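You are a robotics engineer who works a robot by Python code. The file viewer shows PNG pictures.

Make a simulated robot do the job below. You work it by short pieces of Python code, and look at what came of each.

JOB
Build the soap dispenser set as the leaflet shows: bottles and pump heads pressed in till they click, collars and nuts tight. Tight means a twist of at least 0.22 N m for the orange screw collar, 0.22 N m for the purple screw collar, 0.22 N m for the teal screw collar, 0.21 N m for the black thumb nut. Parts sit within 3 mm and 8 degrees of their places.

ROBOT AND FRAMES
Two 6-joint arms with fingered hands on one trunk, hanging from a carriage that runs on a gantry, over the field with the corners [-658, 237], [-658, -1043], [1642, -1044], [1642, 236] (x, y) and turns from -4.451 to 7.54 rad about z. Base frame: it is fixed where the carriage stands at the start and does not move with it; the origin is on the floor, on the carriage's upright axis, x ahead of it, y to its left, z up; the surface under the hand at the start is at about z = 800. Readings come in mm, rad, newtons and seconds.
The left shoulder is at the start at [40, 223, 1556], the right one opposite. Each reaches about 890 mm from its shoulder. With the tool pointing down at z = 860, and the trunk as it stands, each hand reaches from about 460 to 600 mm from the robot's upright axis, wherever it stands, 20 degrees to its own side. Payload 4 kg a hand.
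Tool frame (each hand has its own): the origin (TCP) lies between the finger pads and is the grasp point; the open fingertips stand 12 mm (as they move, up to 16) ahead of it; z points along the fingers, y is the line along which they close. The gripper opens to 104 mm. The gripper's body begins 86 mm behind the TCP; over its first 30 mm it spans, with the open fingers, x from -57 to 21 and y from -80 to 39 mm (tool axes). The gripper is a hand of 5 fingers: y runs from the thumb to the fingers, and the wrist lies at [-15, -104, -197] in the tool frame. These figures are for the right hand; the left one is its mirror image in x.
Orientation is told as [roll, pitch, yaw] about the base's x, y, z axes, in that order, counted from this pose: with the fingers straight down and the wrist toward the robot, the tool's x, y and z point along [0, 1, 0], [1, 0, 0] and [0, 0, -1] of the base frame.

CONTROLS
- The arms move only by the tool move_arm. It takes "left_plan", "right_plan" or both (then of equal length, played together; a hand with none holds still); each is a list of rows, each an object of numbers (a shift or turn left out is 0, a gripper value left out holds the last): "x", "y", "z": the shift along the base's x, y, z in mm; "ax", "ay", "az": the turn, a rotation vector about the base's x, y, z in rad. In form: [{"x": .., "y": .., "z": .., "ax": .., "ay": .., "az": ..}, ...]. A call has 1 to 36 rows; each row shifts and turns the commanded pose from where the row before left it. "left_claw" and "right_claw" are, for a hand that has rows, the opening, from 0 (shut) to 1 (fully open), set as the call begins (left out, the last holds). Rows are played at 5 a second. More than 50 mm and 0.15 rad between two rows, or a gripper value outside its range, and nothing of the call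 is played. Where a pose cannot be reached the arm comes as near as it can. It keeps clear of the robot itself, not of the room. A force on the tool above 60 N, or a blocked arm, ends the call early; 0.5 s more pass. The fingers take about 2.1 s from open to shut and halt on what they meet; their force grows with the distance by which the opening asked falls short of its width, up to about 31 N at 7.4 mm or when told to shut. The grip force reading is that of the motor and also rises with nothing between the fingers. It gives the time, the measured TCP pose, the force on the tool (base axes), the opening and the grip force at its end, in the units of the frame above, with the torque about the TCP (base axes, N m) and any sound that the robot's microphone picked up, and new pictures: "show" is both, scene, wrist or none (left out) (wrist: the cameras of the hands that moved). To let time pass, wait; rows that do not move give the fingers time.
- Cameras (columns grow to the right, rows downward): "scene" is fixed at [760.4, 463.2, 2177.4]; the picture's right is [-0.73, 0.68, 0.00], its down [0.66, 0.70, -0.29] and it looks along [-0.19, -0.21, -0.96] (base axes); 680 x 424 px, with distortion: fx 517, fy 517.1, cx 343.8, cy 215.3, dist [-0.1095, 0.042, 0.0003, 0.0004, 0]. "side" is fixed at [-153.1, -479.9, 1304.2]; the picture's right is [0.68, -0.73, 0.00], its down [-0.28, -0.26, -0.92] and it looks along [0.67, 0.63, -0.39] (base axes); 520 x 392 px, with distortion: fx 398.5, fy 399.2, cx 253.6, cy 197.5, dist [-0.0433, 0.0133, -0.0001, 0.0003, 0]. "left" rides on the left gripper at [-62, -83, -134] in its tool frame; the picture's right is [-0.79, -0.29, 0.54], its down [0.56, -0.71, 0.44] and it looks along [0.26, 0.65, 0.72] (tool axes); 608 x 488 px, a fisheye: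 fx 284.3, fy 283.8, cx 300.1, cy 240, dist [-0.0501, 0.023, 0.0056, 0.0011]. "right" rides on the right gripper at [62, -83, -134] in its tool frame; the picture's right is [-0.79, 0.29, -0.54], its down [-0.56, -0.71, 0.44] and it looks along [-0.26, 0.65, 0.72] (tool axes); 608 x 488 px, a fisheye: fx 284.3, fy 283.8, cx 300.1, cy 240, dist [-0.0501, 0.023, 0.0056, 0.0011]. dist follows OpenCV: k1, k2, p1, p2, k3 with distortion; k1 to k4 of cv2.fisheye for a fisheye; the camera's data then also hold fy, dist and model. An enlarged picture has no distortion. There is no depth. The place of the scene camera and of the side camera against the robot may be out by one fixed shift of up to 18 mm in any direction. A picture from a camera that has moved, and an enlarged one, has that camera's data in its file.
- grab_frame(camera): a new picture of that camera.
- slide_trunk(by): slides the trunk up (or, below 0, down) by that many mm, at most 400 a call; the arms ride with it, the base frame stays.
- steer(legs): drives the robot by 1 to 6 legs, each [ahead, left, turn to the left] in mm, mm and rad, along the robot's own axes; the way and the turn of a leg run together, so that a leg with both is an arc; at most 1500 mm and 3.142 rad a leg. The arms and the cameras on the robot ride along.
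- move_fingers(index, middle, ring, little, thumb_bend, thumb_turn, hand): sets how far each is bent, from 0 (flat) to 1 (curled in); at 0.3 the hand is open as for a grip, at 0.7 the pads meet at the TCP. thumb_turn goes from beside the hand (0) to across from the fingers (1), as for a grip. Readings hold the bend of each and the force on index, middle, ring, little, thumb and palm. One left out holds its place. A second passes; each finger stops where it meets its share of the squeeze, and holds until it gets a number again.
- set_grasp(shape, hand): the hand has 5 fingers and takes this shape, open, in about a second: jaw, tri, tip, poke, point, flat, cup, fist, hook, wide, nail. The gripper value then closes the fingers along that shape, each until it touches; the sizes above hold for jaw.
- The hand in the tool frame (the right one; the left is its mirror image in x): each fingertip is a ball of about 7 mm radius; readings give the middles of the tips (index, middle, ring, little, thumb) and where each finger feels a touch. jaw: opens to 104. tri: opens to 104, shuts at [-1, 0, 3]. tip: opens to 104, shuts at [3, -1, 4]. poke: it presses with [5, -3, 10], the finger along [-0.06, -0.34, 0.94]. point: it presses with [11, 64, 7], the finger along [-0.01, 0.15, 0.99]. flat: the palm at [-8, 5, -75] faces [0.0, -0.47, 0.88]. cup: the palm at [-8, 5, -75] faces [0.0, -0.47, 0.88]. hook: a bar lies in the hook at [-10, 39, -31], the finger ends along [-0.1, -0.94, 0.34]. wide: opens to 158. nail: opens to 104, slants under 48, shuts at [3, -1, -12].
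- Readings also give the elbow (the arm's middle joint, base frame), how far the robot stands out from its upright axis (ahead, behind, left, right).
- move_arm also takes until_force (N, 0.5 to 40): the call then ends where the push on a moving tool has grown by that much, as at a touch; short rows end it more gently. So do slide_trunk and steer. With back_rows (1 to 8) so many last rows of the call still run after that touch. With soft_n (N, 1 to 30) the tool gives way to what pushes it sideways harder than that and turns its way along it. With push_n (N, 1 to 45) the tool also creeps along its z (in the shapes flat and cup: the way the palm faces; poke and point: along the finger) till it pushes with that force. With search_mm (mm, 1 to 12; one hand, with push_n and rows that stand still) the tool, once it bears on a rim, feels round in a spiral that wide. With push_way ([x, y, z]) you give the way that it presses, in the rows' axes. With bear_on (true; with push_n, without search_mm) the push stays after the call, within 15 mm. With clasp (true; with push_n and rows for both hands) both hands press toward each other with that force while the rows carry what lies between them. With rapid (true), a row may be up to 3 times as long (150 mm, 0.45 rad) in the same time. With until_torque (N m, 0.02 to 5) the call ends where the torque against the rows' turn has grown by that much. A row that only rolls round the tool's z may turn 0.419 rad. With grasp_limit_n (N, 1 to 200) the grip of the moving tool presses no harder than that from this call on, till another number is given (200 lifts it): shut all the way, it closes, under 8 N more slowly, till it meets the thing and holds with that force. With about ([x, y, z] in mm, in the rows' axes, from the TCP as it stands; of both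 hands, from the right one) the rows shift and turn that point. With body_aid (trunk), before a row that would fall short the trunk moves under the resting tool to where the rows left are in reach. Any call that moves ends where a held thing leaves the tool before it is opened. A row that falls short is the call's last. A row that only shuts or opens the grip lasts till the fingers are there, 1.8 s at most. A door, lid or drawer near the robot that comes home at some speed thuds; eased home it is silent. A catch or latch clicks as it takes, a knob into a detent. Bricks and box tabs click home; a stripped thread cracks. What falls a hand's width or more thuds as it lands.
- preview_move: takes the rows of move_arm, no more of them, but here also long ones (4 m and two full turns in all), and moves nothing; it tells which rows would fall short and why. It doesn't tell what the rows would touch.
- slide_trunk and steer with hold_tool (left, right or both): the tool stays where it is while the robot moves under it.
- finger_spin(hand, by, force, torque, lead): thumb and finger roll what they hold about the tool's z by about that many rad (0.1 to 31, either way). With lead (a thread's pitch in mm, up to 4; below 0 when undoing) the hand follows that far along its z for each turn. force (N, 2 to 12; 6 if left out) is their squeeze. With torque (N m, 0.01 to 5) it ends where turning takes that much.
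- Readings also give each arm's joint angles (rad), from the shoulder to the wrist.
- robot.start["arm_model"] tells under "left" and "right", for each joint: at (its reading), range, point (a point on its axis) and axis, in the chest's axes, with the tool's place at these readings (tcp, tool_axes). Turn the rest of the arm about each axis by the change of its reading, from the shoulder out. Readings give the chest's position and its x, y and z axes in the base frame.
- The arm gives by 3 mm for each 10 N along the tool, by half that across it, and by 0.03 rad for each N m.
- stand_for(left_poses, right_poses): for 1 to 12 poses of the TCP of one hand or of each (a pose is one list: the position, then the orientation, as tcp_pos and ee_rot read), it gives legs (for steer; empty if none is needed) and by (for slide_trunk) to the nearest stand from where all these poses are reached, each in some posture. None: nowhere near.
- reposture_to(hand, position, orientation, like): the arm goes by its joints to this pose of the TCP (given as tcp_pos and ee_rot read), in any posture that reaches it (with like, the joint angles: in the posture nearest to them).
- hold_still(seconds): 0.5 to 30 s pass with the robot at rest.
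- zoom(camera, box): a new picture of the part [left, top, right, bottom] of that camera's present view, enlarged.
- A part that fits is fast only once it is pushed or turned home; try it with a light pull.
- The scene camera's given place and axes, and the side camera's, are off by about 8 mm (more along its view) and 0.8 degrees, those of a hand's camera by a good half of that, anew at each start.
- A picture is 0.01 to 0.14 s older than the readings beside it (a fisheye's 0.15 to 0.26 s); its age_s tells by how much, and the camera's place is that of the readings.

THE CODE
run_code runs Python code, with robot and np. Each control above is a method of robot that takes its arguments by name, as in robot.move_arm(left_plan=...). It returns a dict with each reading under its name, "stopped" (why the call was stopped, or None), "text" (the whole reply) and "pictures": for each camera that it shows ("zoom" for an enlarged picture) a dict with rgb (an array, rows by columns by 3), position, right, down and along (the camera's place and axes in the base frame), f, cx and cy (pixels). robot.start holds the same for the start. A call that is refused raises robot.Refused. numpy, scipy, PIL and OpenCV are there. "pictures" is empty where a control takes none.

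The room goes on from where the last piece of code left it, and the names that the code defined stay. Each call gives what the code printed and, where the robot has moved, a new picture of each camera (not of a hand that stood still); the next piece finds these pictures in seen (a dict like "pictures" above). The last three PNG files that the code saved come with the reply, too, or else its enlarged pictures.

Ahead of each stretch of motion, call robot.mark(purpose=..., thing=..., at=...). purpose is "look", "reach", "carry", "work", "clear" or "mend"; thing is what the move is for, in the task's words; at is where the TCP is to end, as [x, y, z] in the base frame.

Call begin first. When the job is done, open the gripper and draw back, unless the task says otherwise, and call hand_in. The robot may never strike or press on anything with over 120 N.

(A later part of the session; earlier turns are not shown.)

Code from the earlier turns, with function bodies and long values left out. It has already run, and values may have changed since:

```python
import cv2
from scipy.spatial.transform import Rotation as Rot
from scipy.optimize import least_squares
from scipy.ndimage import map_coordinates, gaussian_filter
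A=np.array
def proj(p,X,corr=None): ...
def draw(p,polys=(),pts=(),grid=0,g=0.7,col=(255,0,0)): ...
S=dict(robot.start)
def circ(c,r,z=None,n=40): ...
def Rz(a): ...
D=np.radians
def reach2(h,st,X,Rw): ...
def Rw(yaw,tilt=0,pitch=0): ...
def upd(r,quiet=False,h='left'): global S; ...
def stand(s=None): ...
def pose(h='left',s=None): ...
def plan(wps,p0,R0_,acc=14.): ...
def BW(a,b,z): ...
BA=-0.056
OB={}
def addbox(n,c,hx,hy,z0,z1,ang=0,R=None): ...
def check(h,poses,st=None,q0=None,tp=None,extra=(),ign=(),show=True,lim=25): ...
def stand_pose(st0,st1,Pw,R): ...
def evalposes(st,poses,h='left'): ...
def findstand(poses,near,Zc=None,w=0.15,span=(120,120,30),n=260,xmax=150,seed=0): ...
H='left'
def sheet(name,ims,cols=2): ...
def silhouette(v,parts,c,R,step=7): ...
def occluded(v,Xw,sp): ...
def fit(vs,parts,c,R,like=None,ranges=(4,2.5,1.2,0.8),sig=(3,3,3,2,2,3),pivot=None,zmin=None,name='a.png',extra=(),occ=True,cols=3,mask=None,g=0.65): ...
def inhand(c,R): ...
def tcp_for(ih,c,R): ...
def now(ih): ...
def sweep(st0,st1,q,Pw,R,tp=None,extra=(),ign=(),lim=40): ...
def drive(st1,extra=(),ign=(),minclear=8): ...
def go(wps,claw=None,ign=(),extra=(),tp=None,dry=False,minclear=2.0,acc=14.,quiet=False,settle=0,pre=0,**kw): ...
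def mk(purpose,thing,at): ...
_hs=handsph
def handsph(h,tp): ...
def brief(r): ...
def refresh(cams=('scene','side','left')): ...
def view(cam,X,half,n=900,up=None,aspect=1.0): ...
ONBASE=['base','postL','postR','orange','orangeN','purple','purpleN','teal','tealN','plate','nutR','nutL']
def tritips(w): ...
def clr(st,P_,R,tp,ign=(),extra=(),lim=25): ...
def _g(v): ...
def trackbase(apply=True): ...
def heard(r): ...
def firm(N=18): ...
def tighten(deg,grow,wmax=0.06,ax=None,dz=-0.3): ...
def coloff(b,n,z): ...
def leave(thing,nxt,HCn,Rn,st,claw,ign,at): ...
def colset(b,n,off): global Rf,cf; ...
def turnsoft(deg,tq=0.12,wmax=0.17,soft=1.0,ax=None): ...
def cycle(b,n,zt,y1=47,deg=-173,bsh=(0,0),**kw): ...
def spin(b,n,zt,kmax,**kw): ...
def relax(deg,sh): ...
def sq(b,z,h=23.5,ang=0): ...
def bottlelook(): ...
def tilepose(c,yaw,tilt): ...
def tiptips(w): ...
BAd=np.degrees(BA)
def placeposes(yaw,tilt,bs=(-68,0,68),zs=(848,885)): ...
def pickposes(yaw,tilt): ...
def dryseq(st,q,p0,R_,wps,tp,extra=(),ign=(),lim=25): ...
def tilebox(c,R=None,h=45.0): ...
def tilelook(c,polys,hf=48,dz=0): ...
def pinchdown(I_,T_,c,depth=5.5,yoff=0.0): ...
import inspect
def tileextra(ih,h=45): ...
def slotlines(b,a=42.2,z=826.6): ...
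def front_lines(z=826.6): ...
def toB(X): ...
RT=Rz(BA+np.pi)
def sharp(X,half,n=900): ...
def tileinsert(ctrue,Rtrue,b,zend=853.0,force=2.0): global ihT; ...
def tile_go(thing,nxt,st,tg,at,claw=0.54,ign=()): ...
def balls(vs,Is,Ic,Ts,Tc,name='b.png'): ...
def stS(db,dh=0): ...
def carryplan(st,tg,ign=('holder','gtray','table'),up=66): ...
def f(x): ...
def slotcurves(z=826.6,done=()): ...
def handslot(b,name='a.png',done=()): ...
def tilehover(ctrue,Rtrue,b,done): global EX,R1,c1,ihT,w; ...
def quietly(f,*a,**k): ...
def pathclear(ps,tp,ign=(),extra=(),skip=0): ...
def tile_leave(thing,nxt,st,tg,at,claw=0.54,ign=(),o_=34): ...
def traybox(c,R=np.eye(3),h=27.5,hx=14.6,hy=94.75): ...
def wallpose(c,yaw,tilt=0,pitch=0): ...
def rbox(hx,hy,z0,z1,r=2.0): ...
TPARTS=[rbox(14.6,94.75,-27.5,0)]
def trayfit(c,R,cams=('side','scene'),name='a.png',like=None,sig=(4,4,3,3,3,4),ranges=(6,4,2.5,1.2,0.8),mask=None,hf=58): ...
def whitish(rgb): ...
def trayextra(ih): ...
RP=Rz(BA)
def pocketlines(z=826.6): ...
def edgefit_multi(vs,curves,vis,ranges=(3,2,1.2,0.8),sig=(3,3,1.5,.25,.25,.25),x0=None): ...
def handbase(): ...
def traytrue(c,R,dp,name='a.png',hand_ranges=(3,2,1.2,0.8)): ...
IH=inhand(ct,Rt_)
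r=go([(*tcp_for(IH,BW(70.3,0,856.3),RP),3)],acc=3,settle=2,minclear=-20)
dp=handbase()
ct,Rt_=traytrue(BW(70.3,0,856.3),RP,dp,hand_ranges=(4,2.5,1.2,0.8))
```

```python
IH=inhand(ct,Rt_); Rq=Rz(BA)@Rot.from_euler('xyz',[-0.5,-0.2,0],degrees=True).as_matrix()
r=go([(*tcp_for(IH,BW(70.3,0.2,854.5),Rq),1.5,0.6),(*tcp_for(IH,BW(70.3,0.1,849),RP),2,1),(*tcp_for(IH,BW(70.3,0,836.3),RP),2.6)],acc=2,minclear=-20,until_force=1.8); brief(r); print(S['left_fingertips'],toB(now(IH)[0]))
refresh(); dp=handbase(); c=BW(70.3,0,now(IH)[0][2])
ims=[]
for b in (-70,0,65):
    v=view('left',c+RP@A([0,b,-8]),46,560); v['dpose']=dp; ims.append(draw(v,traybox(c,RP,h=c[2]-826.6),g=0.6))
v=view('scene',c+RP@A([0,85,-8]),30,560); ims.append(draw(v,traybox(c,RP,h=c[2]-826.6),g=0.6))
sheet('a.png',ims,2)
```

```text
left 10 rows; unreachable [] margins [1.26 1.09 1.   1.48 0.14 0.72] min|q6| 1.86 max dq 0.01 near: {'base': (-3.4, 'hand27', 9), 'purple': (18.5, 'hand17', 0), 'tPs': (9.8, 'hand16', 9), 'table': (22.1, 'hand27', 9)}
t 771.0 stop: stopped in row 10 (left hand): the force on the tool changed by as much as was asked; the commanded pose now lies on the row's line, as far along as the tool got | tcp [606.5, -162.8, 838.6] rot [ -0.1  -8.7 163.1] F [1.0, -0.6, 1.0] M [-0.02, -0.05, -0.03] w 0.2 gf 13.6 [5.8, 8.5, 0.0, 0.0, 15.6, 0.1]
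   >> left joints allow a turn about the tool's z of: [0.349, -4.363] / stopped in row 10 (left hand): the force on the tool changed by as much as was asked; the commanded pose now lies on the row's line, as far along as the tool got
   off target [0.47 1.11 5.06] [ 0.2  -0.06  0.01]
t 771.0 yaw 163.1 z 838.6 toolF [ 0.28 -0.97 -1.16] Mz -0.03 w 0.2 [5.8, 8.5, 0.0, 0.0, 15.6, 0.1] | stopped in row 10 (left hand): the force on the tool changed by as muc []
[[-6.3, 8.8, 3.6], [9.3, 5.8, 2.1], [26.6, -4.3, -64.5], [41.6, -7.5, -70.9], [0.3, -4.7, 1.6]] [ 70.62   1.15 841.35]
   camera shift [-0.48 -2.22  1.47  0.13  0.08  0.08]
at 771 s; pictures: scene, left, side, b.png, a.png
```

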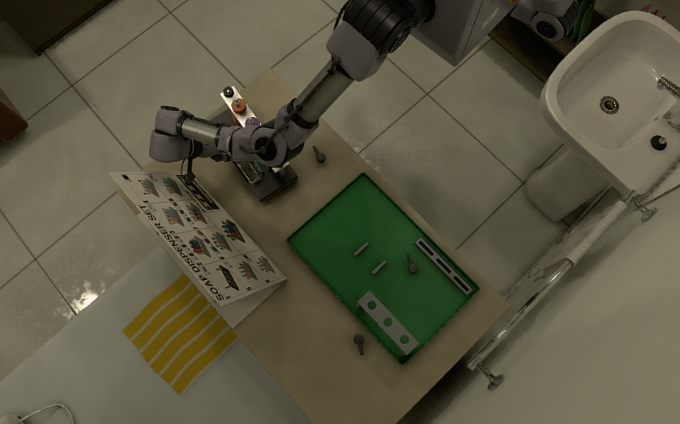

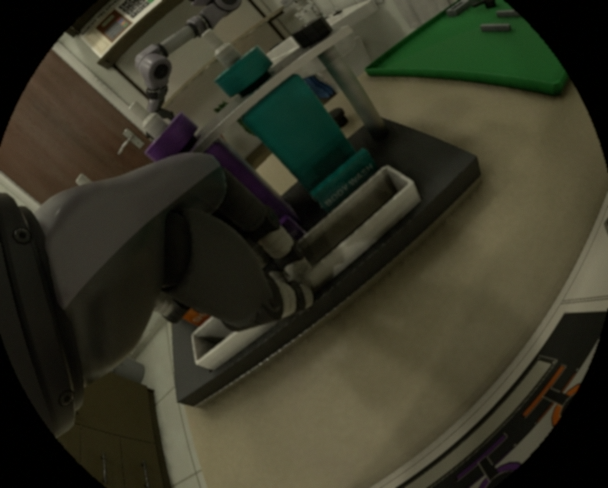

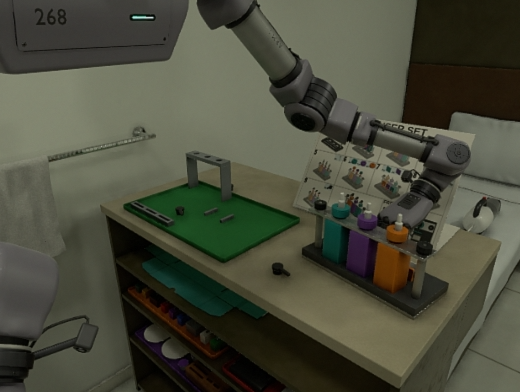

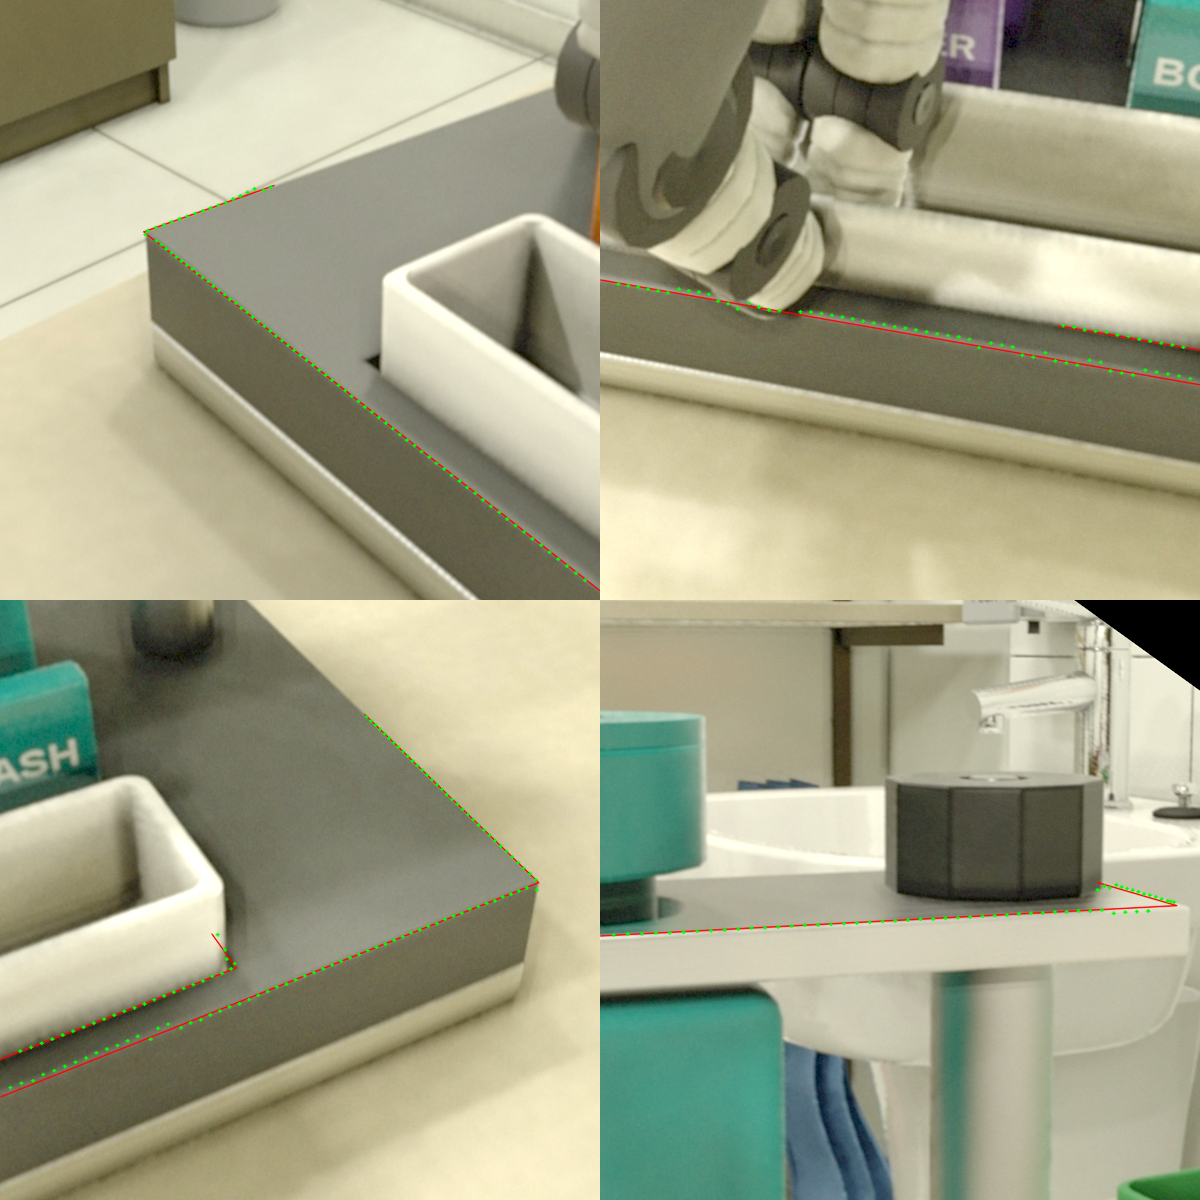

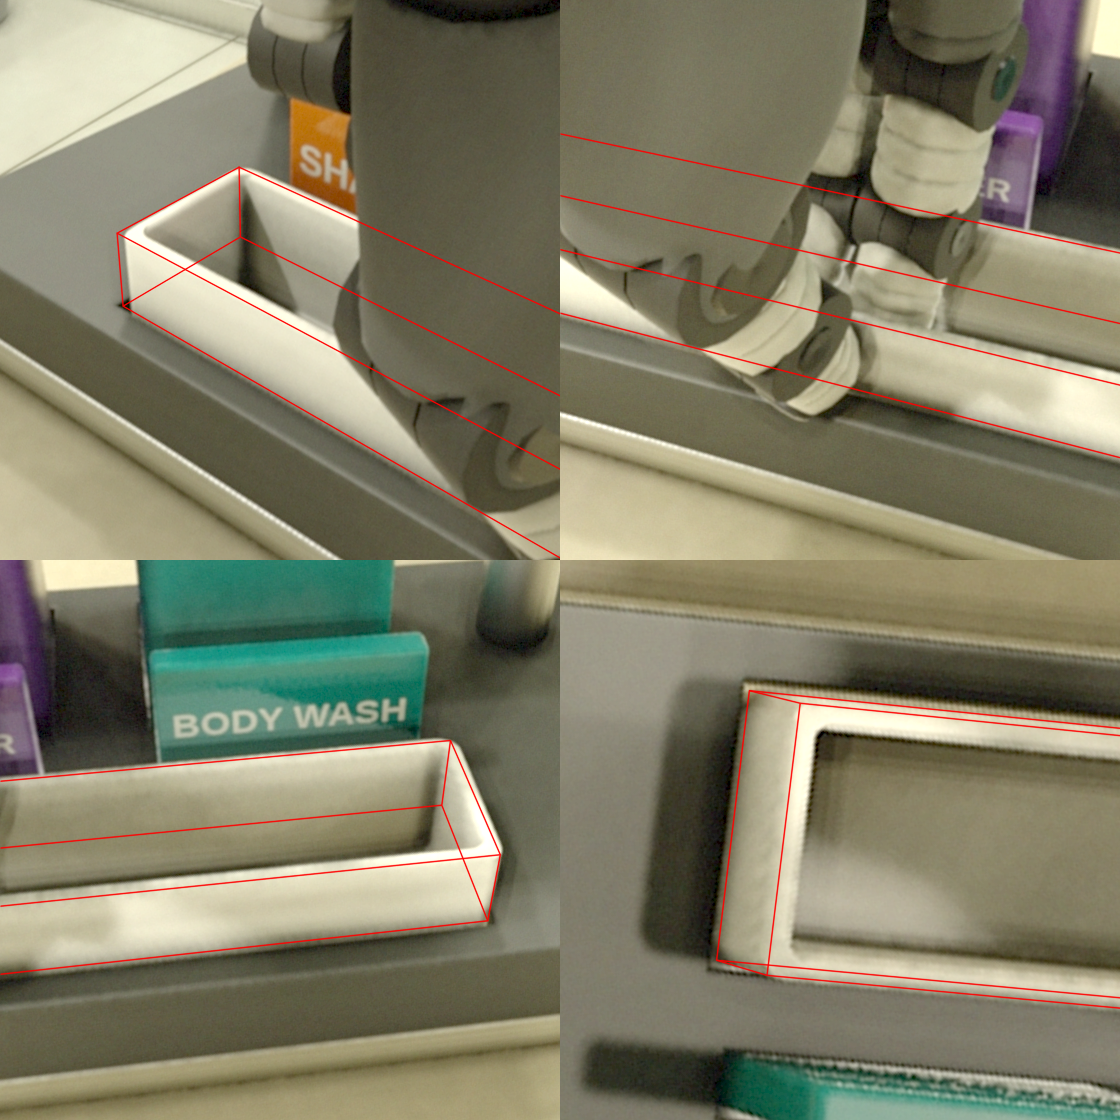

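```python
HEADS={'headA':(A([420.9,-5.5,818.9]),np.degrees(np.arctan2(-38.8,-7.7))),'headB':(A([456.0,394.6,823.3]),np.degrees(np.arctan2(-34.9,-17.8))),'headC':(A([686.9,429.8,818.7]),np.degrees(np.arctan2(32.5,21.1)))}
ims=[]
for cam in ('side','scene'):
    for n,(c,an) in HEADS.items():
        v=view(cam,c+Rz(D(an))@A([12,0,-8]),36,600); ims.append(draw(v,[circ(c,12.5),[c,c+Rz(D(an))@A([40,0,0])]],g=0.5))
sheet('a.png',ims,3)
```

```text
at 771 s; pictures: a.png
```

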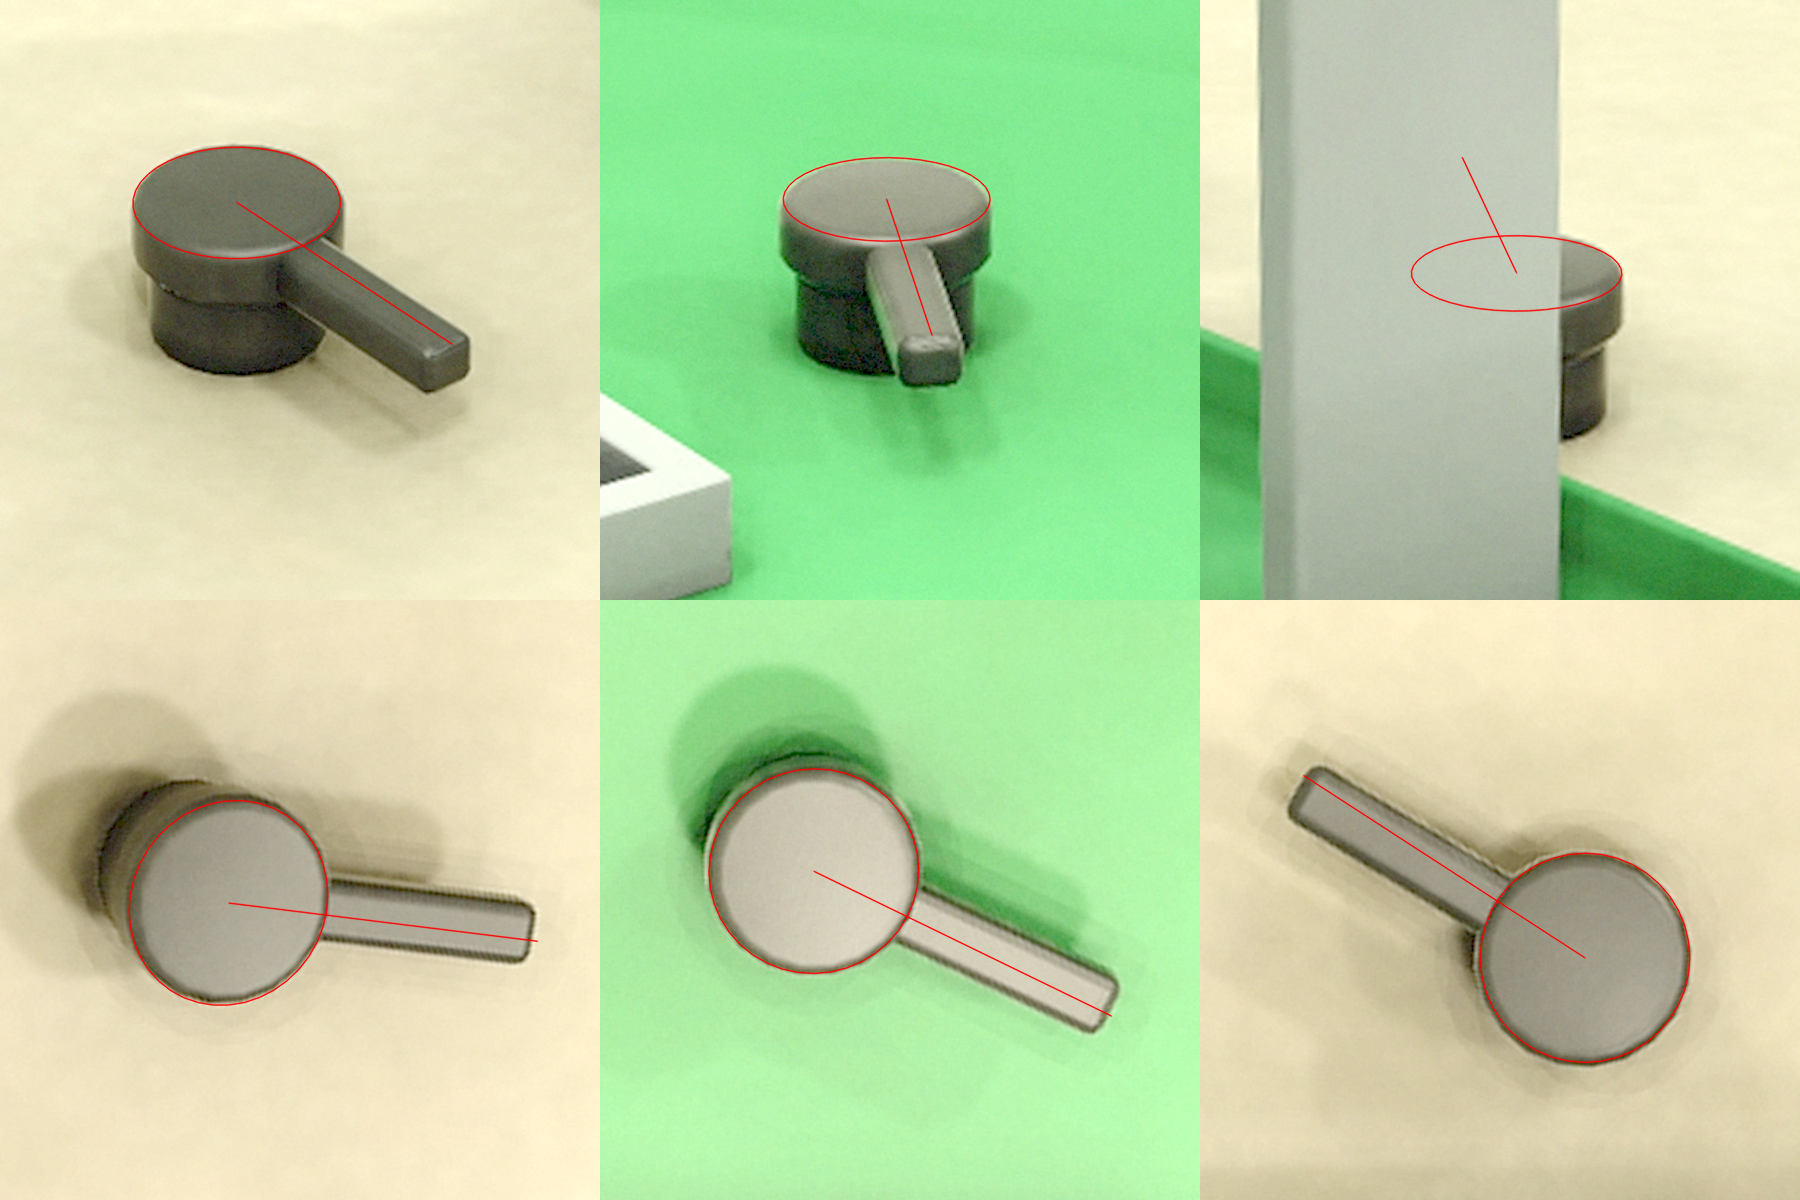

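```python
def ring(r,z,n=32): return [[r*np.cos(t),r*np.sin(t),z] for t in np.linspace(0,2*np.pi,n,endpoint=False)]
HPARTS=[A(ring(11.9,0)+ring(12.65,-0.9)+ring(12.65,-6.4)+ring(12.1,-7.0)),A(ring(10.65,-7)+ring(10.65,-17.4)+ring(10.1,-18)),A([[x,y,z] for x in (11,39.7) for y in (-3.75,3.75) for z in (-1.2,-6.4)])]
def dark(rgb):
    x=cv2.GaussianBlur(rgb.astype(np.float32),(0,0),1.0).max(2); hi=np.percentile(x,70); return np.clip((hi-x)/hi*1.6,0,1)
HP={}
for n,(c,an) in HEADS.items():
    vs=[view(cam,c+Rz(D(an))@A([12,0,-8]),36,600) for cam in (('side','scene') if n!='headC' else ('scene',))]
    HP[n]=fit(vs,HPARTS,c,Rz(D(an)),like=None,sig=(2,2,0.5 if n!='headC' else 0.02,.05,.05,4),occ=False,name='a.png' if n=='headA' else None,ranges=(2,1.2,0.8),cols=2)
def headpose(c,spout,phi,tilt=0):
    """TCP pose for a head whose top centre is c; the closing axis stands phi degrees clockwise of the spout"""
    R=Rw(spout-phi,tilt); return A(c,float)-[0,0,4.2]-R@A([1.2,0.2,3.5]),R
tph=tritips(22)
for phi in (90,-90,-75):
    PLs=[headpose(BW(0,b,z),BAd,phi) for b in (-68,0,68) for z in (983,1005)]
    for near in ((-125,35,D(-52),1400),(-100,-100,D(-25),1400)):
        print(phi,end=' '); st=findstand(PLs,near,n=70,xmax=200,w=0.1)
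```

```text
side 132 pts, median |e| 0.17 mean -0.04
    scene 156 pts, median |e| 0.23 mean 0.03
   fit [421.33  -5.39 819.25] rpy [   0.      0.   -102.22] change [ 0.43  0.11  0.35  0.   -0.   -1.  ]
    side 103 pts, median |e| 0.13 mean -0.12
    scene 150 pts, median |e| 0.15 mean 0.11
   fit [455.8  394.62 823.15] rpy [  -0.      0.01 -116.47] change [-0.2   0.02 -0.15  0.01 -0.    0.55]
    scene 162 pts, median |e| 0.06 mean -0.00
   fit [686.51 429.91 818.7 ] rpy [-0.  -0.  58.9] change [-0.39  0.11  0.    0.   -0.    1.89]
90 stand [-125.   35.  -52. 1400.] [0.55 0.5  0.57 0.54 0.54 0.52]
90 stand [-117. -101.  -44. 1400.] [0.49 0.45 0.58 0.55 0.45 0.41]
-90 stand [-125.   35.  -52. 1400.] [-0.06  0.12  0.01 -0.3  -0.3  -0.3 ]
-90 stand [-146. -115.  -31. 1400.] [0.1  0.19 0.17 0.12 0.14 0.09]
-75 stand [-176.  -27.  -45. 1400.] [0.12 0.21 0.22 0.17 0.17 0.12]
-75 stand [-205. -164.  -34. 1400.] [0.28 0.32 0.34 0.29 0.33 0.28]
at 771 s; pictures: a.png
```

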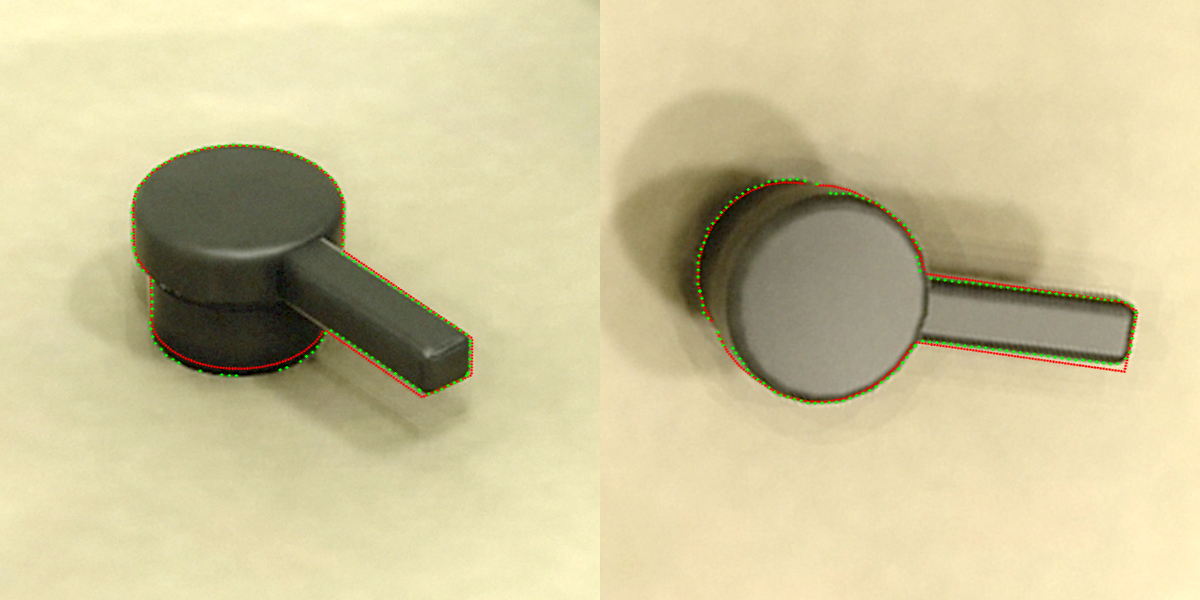

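```python
HPARTS=[A(ring(11.9,0)+ring(12.65,-0.9)+ring(12.65,-6.4)+ring(12.1,-7.0)),A(ring(10.65,-7)+ring(10.65,-18.2)+ring(10.2,-18.7)),A([[x,y,z] for x in (11,39.5) for y in (-3.65,3.65) for z in (-1.2,-6.0)])]
SP={'headA':-101.0,'headB':-116.5,'headC':58.9}
for n,near in (('headA',(-60,-60,D(-62),1400)),('headB',(-80,220,D(-55),1400)),('headC',(100,150,D(-10),1400))):
    for phi in (78,90):
        c=HP[n][0]; P=[headpose(c+[0,0,dz],SP[n],phi) for dz in (0,50)]
        print(n,phi,end=' '); st=findstand(P,near,n=90,xmax=200,w=0.1)
        print('     ',clr(st,*P[0],tritips(36),lim=45,ign=(n,)),np.round(reach2(H,st,*P[0])[0],2) if reach2(H,st,*P[0])[1] else None)
```

```text
headA 78 stand [ -44.  -29.  -60. 1400.] [0.4 0.4]
      (0.4, {'table': (6, 'hand15'), 'base': (44, 'hand28'), 'postL': (12, 'hand2'), 'teal': (30, 'hand4'), 'tealN': (29, 'hand2'), 'plate': (15, 'hand2'), 'nutL': (9, 'hand2'), 'pumpT': (25, 'hand3'), 'colTn': (21, 'hand2')}) [-0.34  0.73  0.    1.69  1.29 -1.61 -2.06]
headA 90 stand [ -57.  -51.  -62. 1400.] [0.36 0.35]
      (0.36, {'table': (6, 'hand15'), 'base': (43, 'hand28'), 'postL': (13, 'hand2'), 'teal': (26, 'hand2'), 'tealN': (20, 'hand2'), 'plate': (16, 'hand2'), 'nutL': (10, 'hand2'), 'pumpT': (8, 'hand3'), 'colTn': (11, 'hand2')}) [-0.39  0.78  0.    1.67  1.27 -1.65 -2.23]
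headB 78 stand [ -80.  220.  -55. 1400.] [0.3  0.29]
      (0.3, {'table': (10, 'hand15'), 'gtray': (6, 'hand15'), 'holder': (16, 'hand16'), 'rack': (31, 'hand0')}) [-0.33  0.87  0.    1.44  1.26 -1.71 -2.59]
headB 90 stand [ -91.  239.  -59. 1400.] [0.28 0.28]
      (0.28, {'table': (10, 'hand15'), 'gtray': (6, 'hand15'), 'holder': (17, 'hand16'), 'rack': (28, 'hand0'), 'blk2': (44, 'hand27')}) [-0.36  0.87  0.    1.47  1.18 -1.73 -2.71]
headC 78 stand [ 100.  150.  -10. 1400.] [0.6 0.6]
      (0.6, {'table': (6, 'hand15'), 'gtray': (4, 'hand27'), 'rim2': (-3, 'hand27'), 'rack': (-16, 'hand4'), 'rleg1': (36, 'hand0'), 'rleg2': (43, 'hand4')}) [ 0.18  0.27  0.    1.3   0.45 -0.87 -0.3 ]
headC 90 stand [ 100.  150.  -10. 1400.] [0.58 0.6 ]
      (0.58, {'table': (6, 'hand15'), 'gtray': (5, 'hand27'), 'rim2': (-1, 'hand27'), 'rack': (-10, 'hand4'), 'rleg2': (37, 'hand4')}) [ 0.22  0.32  0.    1.27  0.65 -0.93 -0.59]
at 771 s; pictures: none, as the robot has not moved
```

```python
import types
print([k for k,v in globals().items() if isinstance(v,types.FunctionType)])
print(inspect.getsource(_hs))
def handclear(P_,R,tp,ign=()):
    sp=[(P_+R@X,r) for X,r in handsph(H,tp)]; C=A([s[0] for s in sp]); rr=A([s[1] for s in sp]); best=(99,None)
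    for n,(c,hf,Rb) in OB.items():
        if n in ign or n in('table','gtray'): continue
        d=np.abs((C-c)@Rb)-hf; sd=np.linalg.norm(np.maximum(d,0),axis=1)+np.minimum(d.max(1),0)-rr
        if sd.min()<best[0]: best=(round(float(sd.min())),n)
    return best
for n in ('headA','headB','headC'):
    print(n)
    for phi in (45,60,75,90,110,135,-45,-60,-75,-90,-110,-135):
        print('  phi',phi,'yaw',round(SP[n]-phi),'place',round(BAd-phi),[handclear(*headpose(HP[n][0],SP[n],phi,t),tiptips(34),ign=(n,)) for t in (-25,-12,0,12,25)])
```

```text
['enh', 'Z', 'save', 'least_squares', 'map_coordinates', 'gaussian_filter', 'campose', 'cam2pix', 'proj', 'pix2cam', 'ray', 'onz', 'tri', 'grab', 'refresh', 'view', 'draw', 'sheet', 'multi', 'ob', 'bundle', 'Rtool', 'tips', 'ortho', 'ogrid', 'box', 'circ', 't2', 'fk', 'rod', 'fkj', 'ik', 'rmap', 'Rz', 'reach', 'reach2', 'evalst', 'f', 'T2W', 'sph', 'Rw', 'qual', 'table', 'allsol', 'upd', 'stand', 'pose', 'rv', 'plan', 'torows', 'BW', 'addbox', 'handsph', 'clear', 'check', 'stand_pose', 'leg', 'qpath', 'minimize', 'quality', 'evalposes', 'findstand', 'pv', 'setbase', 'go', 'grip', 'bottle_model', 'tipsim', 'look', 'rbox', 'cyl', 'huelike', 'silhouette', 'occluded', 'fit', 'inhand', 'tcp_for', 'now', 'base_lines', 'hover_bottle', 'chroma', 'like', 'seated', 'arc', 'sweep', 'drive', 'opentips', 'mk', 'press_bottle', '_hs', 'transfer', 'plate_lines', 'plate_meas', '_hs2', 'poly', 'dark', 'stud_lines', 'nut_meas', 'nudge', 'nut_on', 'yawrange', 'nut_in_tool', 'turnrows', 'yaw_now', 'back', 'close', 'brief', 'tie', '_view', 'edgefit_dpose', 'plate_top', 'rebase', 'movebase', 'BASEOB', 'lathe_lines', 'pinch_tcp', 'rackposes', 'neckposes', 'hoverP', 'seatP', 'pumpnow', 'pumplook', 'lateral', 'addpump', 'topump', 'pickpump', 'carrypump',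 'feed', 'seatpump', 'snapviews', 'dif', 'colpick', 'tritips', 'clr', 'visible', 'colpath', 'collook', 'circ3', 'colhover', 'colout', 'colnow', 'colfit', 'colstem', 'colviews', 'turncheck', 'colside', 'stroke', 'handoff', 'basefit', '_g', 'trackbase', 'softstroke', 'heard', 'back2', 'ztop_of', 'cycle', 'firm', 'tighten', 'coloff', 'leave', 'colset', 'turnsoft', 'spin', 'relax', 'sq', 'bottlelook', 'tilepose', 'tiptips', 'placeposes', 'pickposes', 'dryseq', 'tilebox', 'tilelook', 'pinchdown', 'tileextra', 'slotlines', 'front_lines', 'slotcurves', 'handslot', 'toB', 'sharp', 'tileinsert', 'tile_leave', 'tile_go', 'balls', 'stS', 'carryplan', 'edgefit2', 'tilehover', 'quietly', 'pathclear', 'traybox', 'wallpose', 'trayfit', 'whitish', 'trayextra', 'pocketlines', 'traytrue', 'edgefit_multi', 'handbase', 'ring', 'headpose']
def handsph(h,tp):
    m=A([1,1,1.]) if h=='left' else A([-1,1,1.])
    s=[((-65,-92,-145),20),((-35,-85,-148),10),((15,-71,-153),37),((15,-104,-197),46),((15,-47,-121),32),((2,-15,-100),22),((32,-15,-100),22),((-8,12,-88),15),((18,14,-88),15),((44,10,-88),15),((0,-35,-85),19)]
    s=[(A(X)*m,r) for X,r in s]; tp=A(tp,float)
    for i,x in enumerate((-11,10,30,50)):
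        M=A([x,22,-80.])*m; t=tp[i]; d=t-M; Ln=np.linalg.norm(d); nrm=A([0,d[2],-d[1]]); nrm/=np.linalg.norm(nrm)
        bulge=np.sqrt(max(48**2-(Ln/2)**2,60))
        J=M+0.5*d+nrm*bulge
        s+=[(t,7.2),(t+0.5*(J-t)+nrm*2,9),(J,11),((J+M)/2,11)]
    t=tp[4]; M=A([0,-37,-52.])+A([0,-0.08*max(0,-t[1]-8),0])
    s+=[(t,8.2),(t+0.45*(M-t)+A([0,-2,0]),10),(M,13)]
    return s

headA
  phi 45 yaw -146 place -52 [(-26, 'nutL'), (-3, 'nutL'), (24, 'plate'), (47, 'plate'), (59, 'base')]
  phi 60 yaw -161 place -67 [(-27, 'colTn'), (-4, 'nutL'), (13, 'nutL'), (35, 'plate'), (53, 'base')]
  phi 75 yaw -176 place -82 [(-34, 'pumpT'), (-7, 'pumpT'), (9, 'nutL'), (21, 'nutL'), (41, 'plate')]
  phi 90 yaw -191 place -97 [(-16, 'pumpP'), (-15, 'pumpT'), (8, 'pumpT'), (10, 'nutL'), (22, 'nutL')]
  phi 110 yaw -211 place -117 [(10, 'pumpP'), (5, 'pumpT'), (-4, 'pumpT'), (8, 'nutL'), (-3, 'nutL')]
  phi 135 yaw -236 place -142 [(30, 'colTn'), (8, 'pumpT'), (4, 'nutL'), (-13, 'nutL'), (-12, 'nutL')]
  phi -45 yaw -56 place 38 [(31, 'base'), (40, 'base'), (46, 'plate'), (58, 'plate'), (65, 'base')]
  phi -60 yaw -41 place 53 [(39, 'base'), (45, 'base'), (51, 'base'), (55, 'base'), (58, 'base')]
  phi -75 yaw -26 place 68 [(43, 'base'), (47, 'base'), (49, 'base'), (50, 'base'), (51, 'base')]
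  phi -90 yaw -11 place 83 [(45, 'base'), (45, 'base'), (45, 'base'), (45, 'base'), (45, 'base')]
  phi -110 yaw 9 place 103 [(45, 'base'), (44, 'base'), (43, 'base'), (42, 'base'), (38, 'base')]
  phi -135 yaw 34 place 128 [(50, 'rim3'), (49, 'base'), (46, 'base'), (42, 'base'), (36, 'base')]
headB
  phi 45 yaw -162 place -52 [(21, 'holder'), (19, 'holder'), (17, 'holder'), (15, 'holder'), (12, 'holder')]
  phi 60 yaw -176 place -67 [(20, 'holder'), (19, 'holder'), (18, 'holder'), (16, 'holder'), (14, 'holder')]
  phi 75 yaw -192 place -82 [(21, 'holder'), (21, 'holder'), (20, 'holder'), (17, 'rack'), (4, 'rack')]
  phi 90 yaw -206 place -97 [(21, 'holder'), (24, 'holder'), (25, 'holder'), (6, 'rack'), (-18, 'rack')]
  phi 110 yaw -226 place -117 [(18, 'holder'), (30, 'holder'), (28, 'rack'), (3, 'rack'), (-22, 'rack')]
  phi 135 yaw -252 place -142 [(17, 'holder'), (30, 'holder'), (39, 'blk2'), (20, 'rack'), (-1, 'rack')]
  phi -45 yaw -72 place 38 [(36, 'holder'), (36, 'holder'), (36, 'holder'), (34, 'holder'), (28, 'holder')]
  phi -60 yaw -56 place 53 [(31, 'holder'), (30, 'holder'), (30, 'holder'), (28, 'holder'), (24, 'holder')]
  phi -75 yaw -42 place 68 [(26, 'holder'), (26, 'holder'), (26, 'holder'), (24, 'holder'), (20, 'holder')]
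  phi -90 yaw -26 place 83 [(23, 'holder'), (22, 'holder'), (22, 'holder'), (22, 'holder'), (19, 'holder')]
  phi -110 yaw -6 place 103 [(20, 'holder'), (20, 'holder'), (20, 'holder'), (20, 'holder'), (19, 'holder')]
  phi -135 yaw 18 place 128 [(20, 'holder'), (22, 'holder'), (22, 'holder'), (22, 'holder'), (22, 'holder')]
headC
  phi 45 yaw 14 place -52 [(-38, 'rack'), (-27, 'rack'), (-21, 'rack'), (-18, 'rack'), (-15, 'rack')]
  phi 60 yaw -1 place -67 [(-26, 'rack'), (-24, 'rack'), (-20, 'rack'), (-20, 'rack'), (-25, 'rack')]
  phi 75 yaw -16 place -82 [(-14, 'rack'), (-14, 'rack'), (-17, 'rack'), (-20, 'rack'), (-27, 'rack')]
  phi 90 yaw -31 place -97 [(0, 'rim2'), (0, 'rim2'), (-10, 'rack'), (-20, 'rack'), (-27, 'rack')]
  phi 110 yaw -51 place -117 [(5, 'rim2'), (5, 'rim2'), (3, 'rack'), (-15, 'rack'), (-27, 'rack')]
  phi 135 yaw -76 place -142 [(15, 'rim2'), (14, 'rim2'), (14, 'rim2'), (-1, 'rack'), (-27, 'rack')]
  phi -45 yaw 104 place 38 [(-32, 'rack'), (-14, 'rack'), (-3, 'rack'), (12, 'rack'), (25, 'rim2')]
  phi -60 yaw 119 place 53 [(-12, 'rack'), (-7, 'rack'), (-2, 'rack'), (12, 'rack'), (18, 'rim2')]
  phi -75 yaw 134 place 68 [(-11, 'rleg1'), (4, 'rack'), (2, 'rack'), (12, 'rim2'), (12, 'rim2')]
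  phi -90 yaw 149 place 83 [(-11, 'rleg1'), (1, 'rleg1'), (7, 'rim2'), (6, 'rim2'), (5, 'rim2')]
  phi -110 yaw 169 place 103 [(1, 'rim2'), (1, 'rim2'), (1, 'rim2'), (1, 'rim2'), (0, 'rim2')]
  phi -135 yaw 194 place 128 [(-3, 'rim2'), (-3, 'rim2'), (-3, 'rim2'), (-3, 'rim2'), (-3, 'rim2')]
at 771 s; pictures: none, as the robot has not moved
```

```python
addbox('trayS',BW(70.3,0,0),14.6,94.75,809,836.5,BA); ONBASE.append('trayS')
HC=A([-3.75,-0.3,3.4])
def headpose(c,spout,phi,tilt=0,depth=4.0):
    R=Rw(spout-phi,tilt); return A(c,float)-[0,0,depth]-R@HC,R
PA=[headpose(HP['headA'][0]+[0,0,dz],SP['headA'],46,4) for dz in (0,60,170)]
PLs=[headpose(BW(0,68,z),BAd,46,4) for z in (983,1005)]
stH=findstand(PA+PLs,(-80,0,D(-55),1400),n=150,xmax=200,w=0.05)
print(clr(stH,*PA[0],tiptips(34),lim=45,ign=('headA',)))
print(evalposes(stH,[headpose(BW(0,b,985),BAd,46,4) for b in (-68,0,68)]))
```

```text
stand [-131.   75.  -55. 1400.] [0.47 0.44 0.4  0.6  0.6 ]
(0.47, {'table': (6, 'hand11'), 'postL': (36, 'hand2'), 'plate': (27, 'hand4'), 'nutL': (30, 'hand2')})
[0.58 0.6  0.6 ]
at 771 s; pictures: none, as the robot has not moved
```

```python
stH=(-125,60,D(-54),1400); p0,R_=pose(); out=Rz(BA)@A([1.,0,0])
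for xy in ((421,-5),(450,0),(470,0)):
    tg=headpose(A([xy[0],xy[1],1015.]),SP['headA'],46,4); pe,Re=stand_pose(stH,stand(),*tg)
    wps=[(p0+[0,0,20]+out*2,R_,7,6),(p0+out*22+[0,0,120],R_,32,45),(pe,Re,36)]
    ps=plan(wps,p0,R_); wst,bad,q=pathclear(ps,tritips(9),ign=('trayS','base','tPs','table'),skip=3)
    print(pe,len(ps),wst,bad,np.round(q,2),round(quietly(sweep,stand(),stH,q,pe,Re,tp=tiptips(104)),1))
    ps2=plan([(*headpose(HP['headA'][0]+[0,0,60],SP['headA'],46,4),36,20),(*headpose(HP['headA'][0]+[0,0,16],SP['headA'],46,4),12)],*tg)
    check(H,ps2,st=stH,q0=q,tp=tiptips(70),lim=35,ign=('headA','table'))
```

```text
[ 528.6  -251.37 1015.25] 12 (21.8, 'pumpO', 'hand11', 9) 0 [-0.05  1.05  0.    1.9   1.67 -1.47 -1.36] 25.1
left 10 rows; unreachable [] margins [1.1  0.99 0.63 1.22 0.45 1.24] min|q6| 1.48 max dq 0.09 near: {'plate': (32.7, 'hand4', 9)}
[ 556.02 -262.04 1015.25] 12 (21.6, 'purple', 'hand17', 3) 0 [ 0.02  1.02  0.    1.79  1.67 -1.54 -1.42] 26.7
left 10 rows; unreachable [] margins [1.16 0.99 0.73 1.22 0.44 1.24] min|q6| 1.54 max dq 0.08 near: {'plate': (32.7, 'hand4', 9)}
[ 573.16 -272.35 1015.25] 12 (21.6, 'purple', 'hand17', 3) 0 [ 0.1   0.99  0.    1.7   1.64 -1.61 -1.46] 24.4
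left 10 rows; unreachable [] margins [1.17 0.99 0.81 1.24 0.4  1.24] min|q6| 1.54 max dq 0.08 near: {'plate': (32.7, 'hand4', 9)}
at 771 s; pictures: none, as the robot has not moved
```

```python
stH=(-120,15,D(-54),1400)
print(evalposes(stH,PA+[headpose(BW(0,b,985),BAd,46,4) for b in (-68,0,68)]))
_,Re=stand_pose(stH,stand(),*headpose(A([450,0,1015.]),SP['headA'],46,4)); pe=A([606,-200,1016.])
wps=[(p0+[0,0,20]+out*2,R_,7,6),(p0+out*18+[0,0,100],R_,32,45),(pe,Re,36)]
IG=('trayS','base','tPs','table')
ps=plan(wps,p0,R_); wst,bad,q=pathclear(ps,tritips(9),ign=IG,skip=3); mc=sweep(stand(),stH,q,pe,Re,tp=tiptips(104)); print(wst,stand_pose(stand(),stH,pe,Re)[0])
assert wst[0]>18 and mc>20 and not bad
mk('clear','drip tray',pe)
r=go(wps,claw=0.08,tp=tritips(9),pre=3,ign=IG); print(heard(r)); assert not r['stopped']
mk('reach','pump head',PA[0][0])
r=upd(robot.set_grasp(shape='tip',hand='left')); print(heard(r))
r=drive(stH); print(heard(r))
refresh(); trackbase()
ims=[]
for b in (-55,55):
    v=view('scene',BW(60,b,835),60,800); ims.append(draw(v,traybox(BW(70.3,0,836.3),RP,h=9.7)+sum([tilebox(BW(42.2,b_,853.8),RT,h=27.2) for b_ in (-68,0,68)],[])))
sheet('a.png',ims,2)
```

```text
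[0.53 0.5  0.2  0.6  0.6  0.48]
sweep [  -5.41 -229.77    0.54] near: {'pumpP': (25.4, 'l:hand11', 0.17), 'pumpT': (30.5, 'l:hand11', 0.42)}
(21.7, 'purple', 'hand17', 3) [ 467.48   30.83 1015.4 ]
left 11 rows; unreachable [] margins [0.74 1.04 0.76 0.7  0.12 0.76] min|q6| 1.11 max dq 0.21 near: {'purple': (17.6, 'hand17', 0), 'plate': (24.2, 'hand17', 3)}
t 774.8 stop: None | tcp [605.5, -197.6, 1016.5] rot [   3.8    0.2 -178.2] F [0.6, 0.2, -0.7] M [0.0, -0.03, -0.02] w 9.1 gf 0.1 [0.0, 0.1, 0.1, 0.0, 0.0, 0.0]
   >> left joints allow a turn about the tool's z of: [0.698, 0.0]
   off target [-0.5  2.4  0.5] [ 0.22 -0.16 -0.15]
[]
t 775.7 stop: None | tcp [605.4, -197.5, 1016.3] rot [   3.8   -0.1 -178.2] F [0.1, 0.2, 0.1] M [0.03, 0.01, 0.0] w 101.8 gf 0.1 [0.0, 0.1, 0.1, 0.1, 0.0, 0.0]
[]
sweep [  -5.29 -229.71    0.54] near: {'pumpP': (26.4, 'l:hand11', 0.17), 'pumpT': (29.2, 'l:hand11', 0.42)}
t 777.9 stop: None | tcp [467.9, 30.6, 1016.2] rot [   3.8   -0.2 -147.4] F [0.0, 0.6, -0.5] M [0.02, -0.01, 0.04] w 101.7 gf 0.0 [0.0, 0.0, 0.1, 0.0, 0.0, 0.0]
   stand [-117.6   16.7  -54.2 1400.3]
[]
   base corners off [('side', 'bc1'), ('scene', 'bc2'), ('side', 'bc3'), ('scene', 'bc3'), ('side', 'bc4')] [[0.0, -0.0], [0.1, -0.1], [0.1, 0.1], [0.1, 0.2], [0.1, 0.2]]
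at 778 s; pictures: scene, right, left, side, a.png
```

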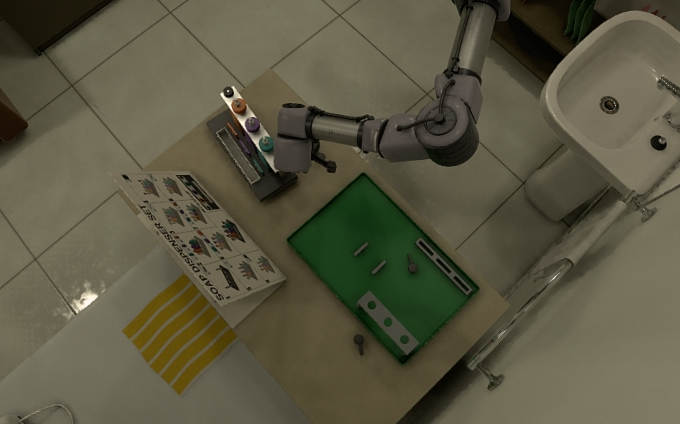

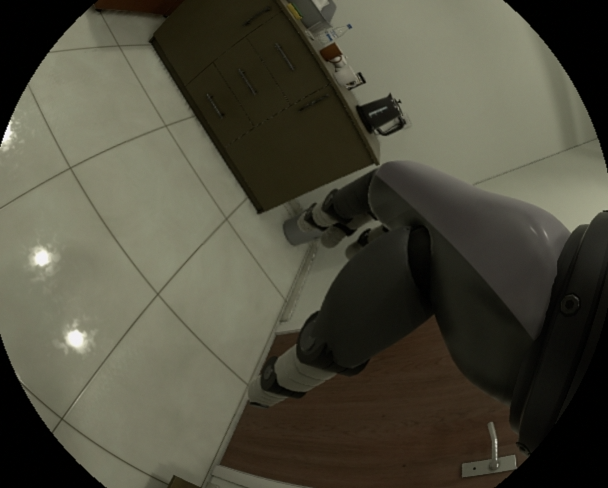

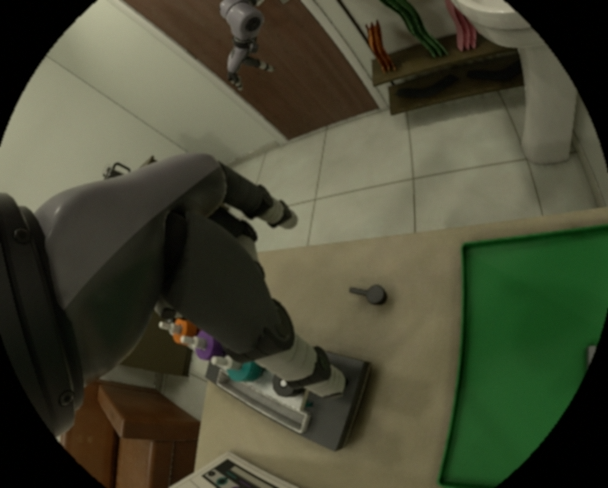

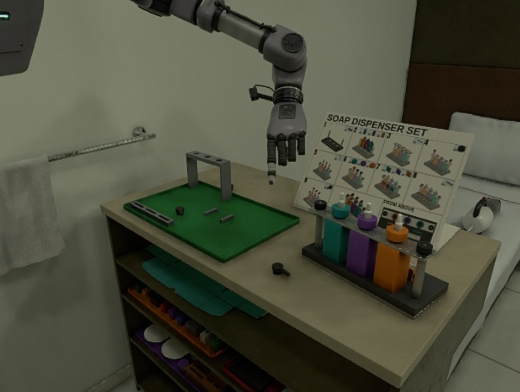

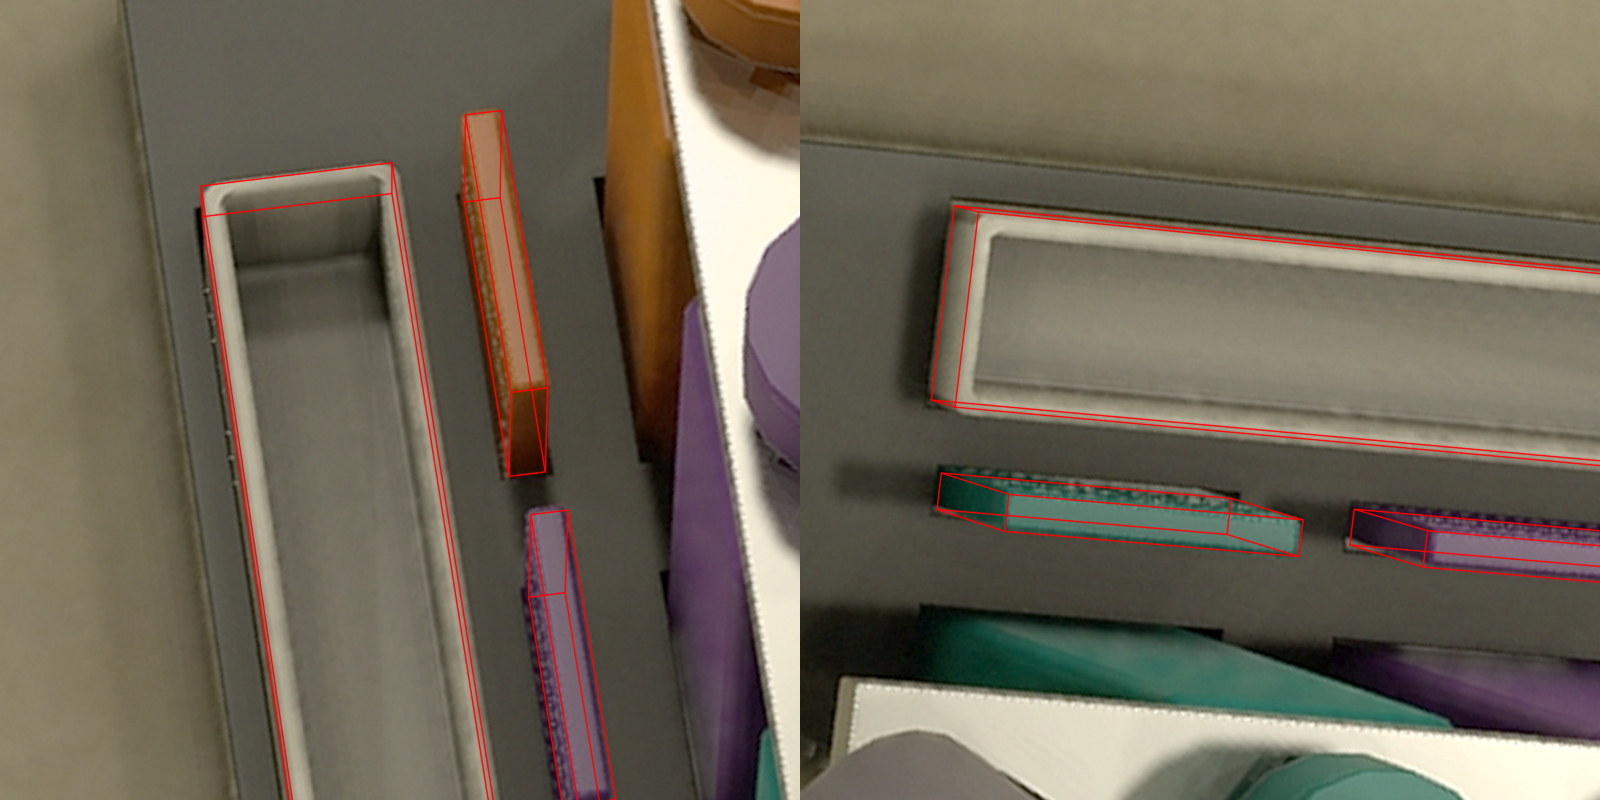

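```python
SPARTS=[A(ring(3.2,0)+ring(4.0,-0.8)+ring(4.0,-16)),A(ring(4.0,-16.5)+ring(6.6,-19)+ring(6.6,-28))]
STEM={}; ims=[]
for b in (-68,0,68):
    c=BW(0,b,979.0); vs=[view(cam,c-[0,0,13],22,500) for cam in ('side','scene')]
    cf,_=fit(vs,SPARTS,c,np.eye(3),like=None,sig=(2,2,2,.02,.02,.02),occ=False,name=None,ranges=(1.5,1.0,0.6))
    STEM[b]=cf; print(b,toB(cf))
    for v in vs:
        im=draw(v,[],g=0.8)
        for p_ in silhouette(v,SPARTS,cf,np.eye(3),4)[1]: cv2.circle(im,(int(p_[0]*16),int(p_[1]*16)),12,(255,0,0),-1,cv2.LINE_AA,4)
        ims.append(im)
sheet('a.png',ims[0::2]+ims[1::2],3)
```

```text
side 89 pts, median |e| 0.12 mean -0.12
    scene 78 pts, median |e| 0.15 mean -0.10
   fit [ 512.54 -221.59  978.92] rpy [ 0. -0. -0.] change [ 0.55 -0.44 -0.08  0.   -0.   -0.  ]
-68 [  0.6  -68.37 978.92]
    side 73 pts, median |e| 0.09 mean -0.02
    scene 75 pts, median |e| 0.16 mean -0.15
   fit [ 520.38 -153.93  978.87] rpy [ 0. -0.  0.] change [-0.46 -0.2  -0.13  0.   -0.    0.  ]
0 [ -0.43  -0.26 978.87]
    side 85 pts, median |e| 0.07 mean -0.04
    scene 72 pts, median |e| 0.19 mean -0.18
   fit [530.33 -86.83 978.94] rpy [-0. -0. -0.] change [ 0.63 -0.52 -0.06 -0.   -0.   -0.  ]
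68 [  0.69  67.57 978.94]
at 778 s; pictures: a.png
```

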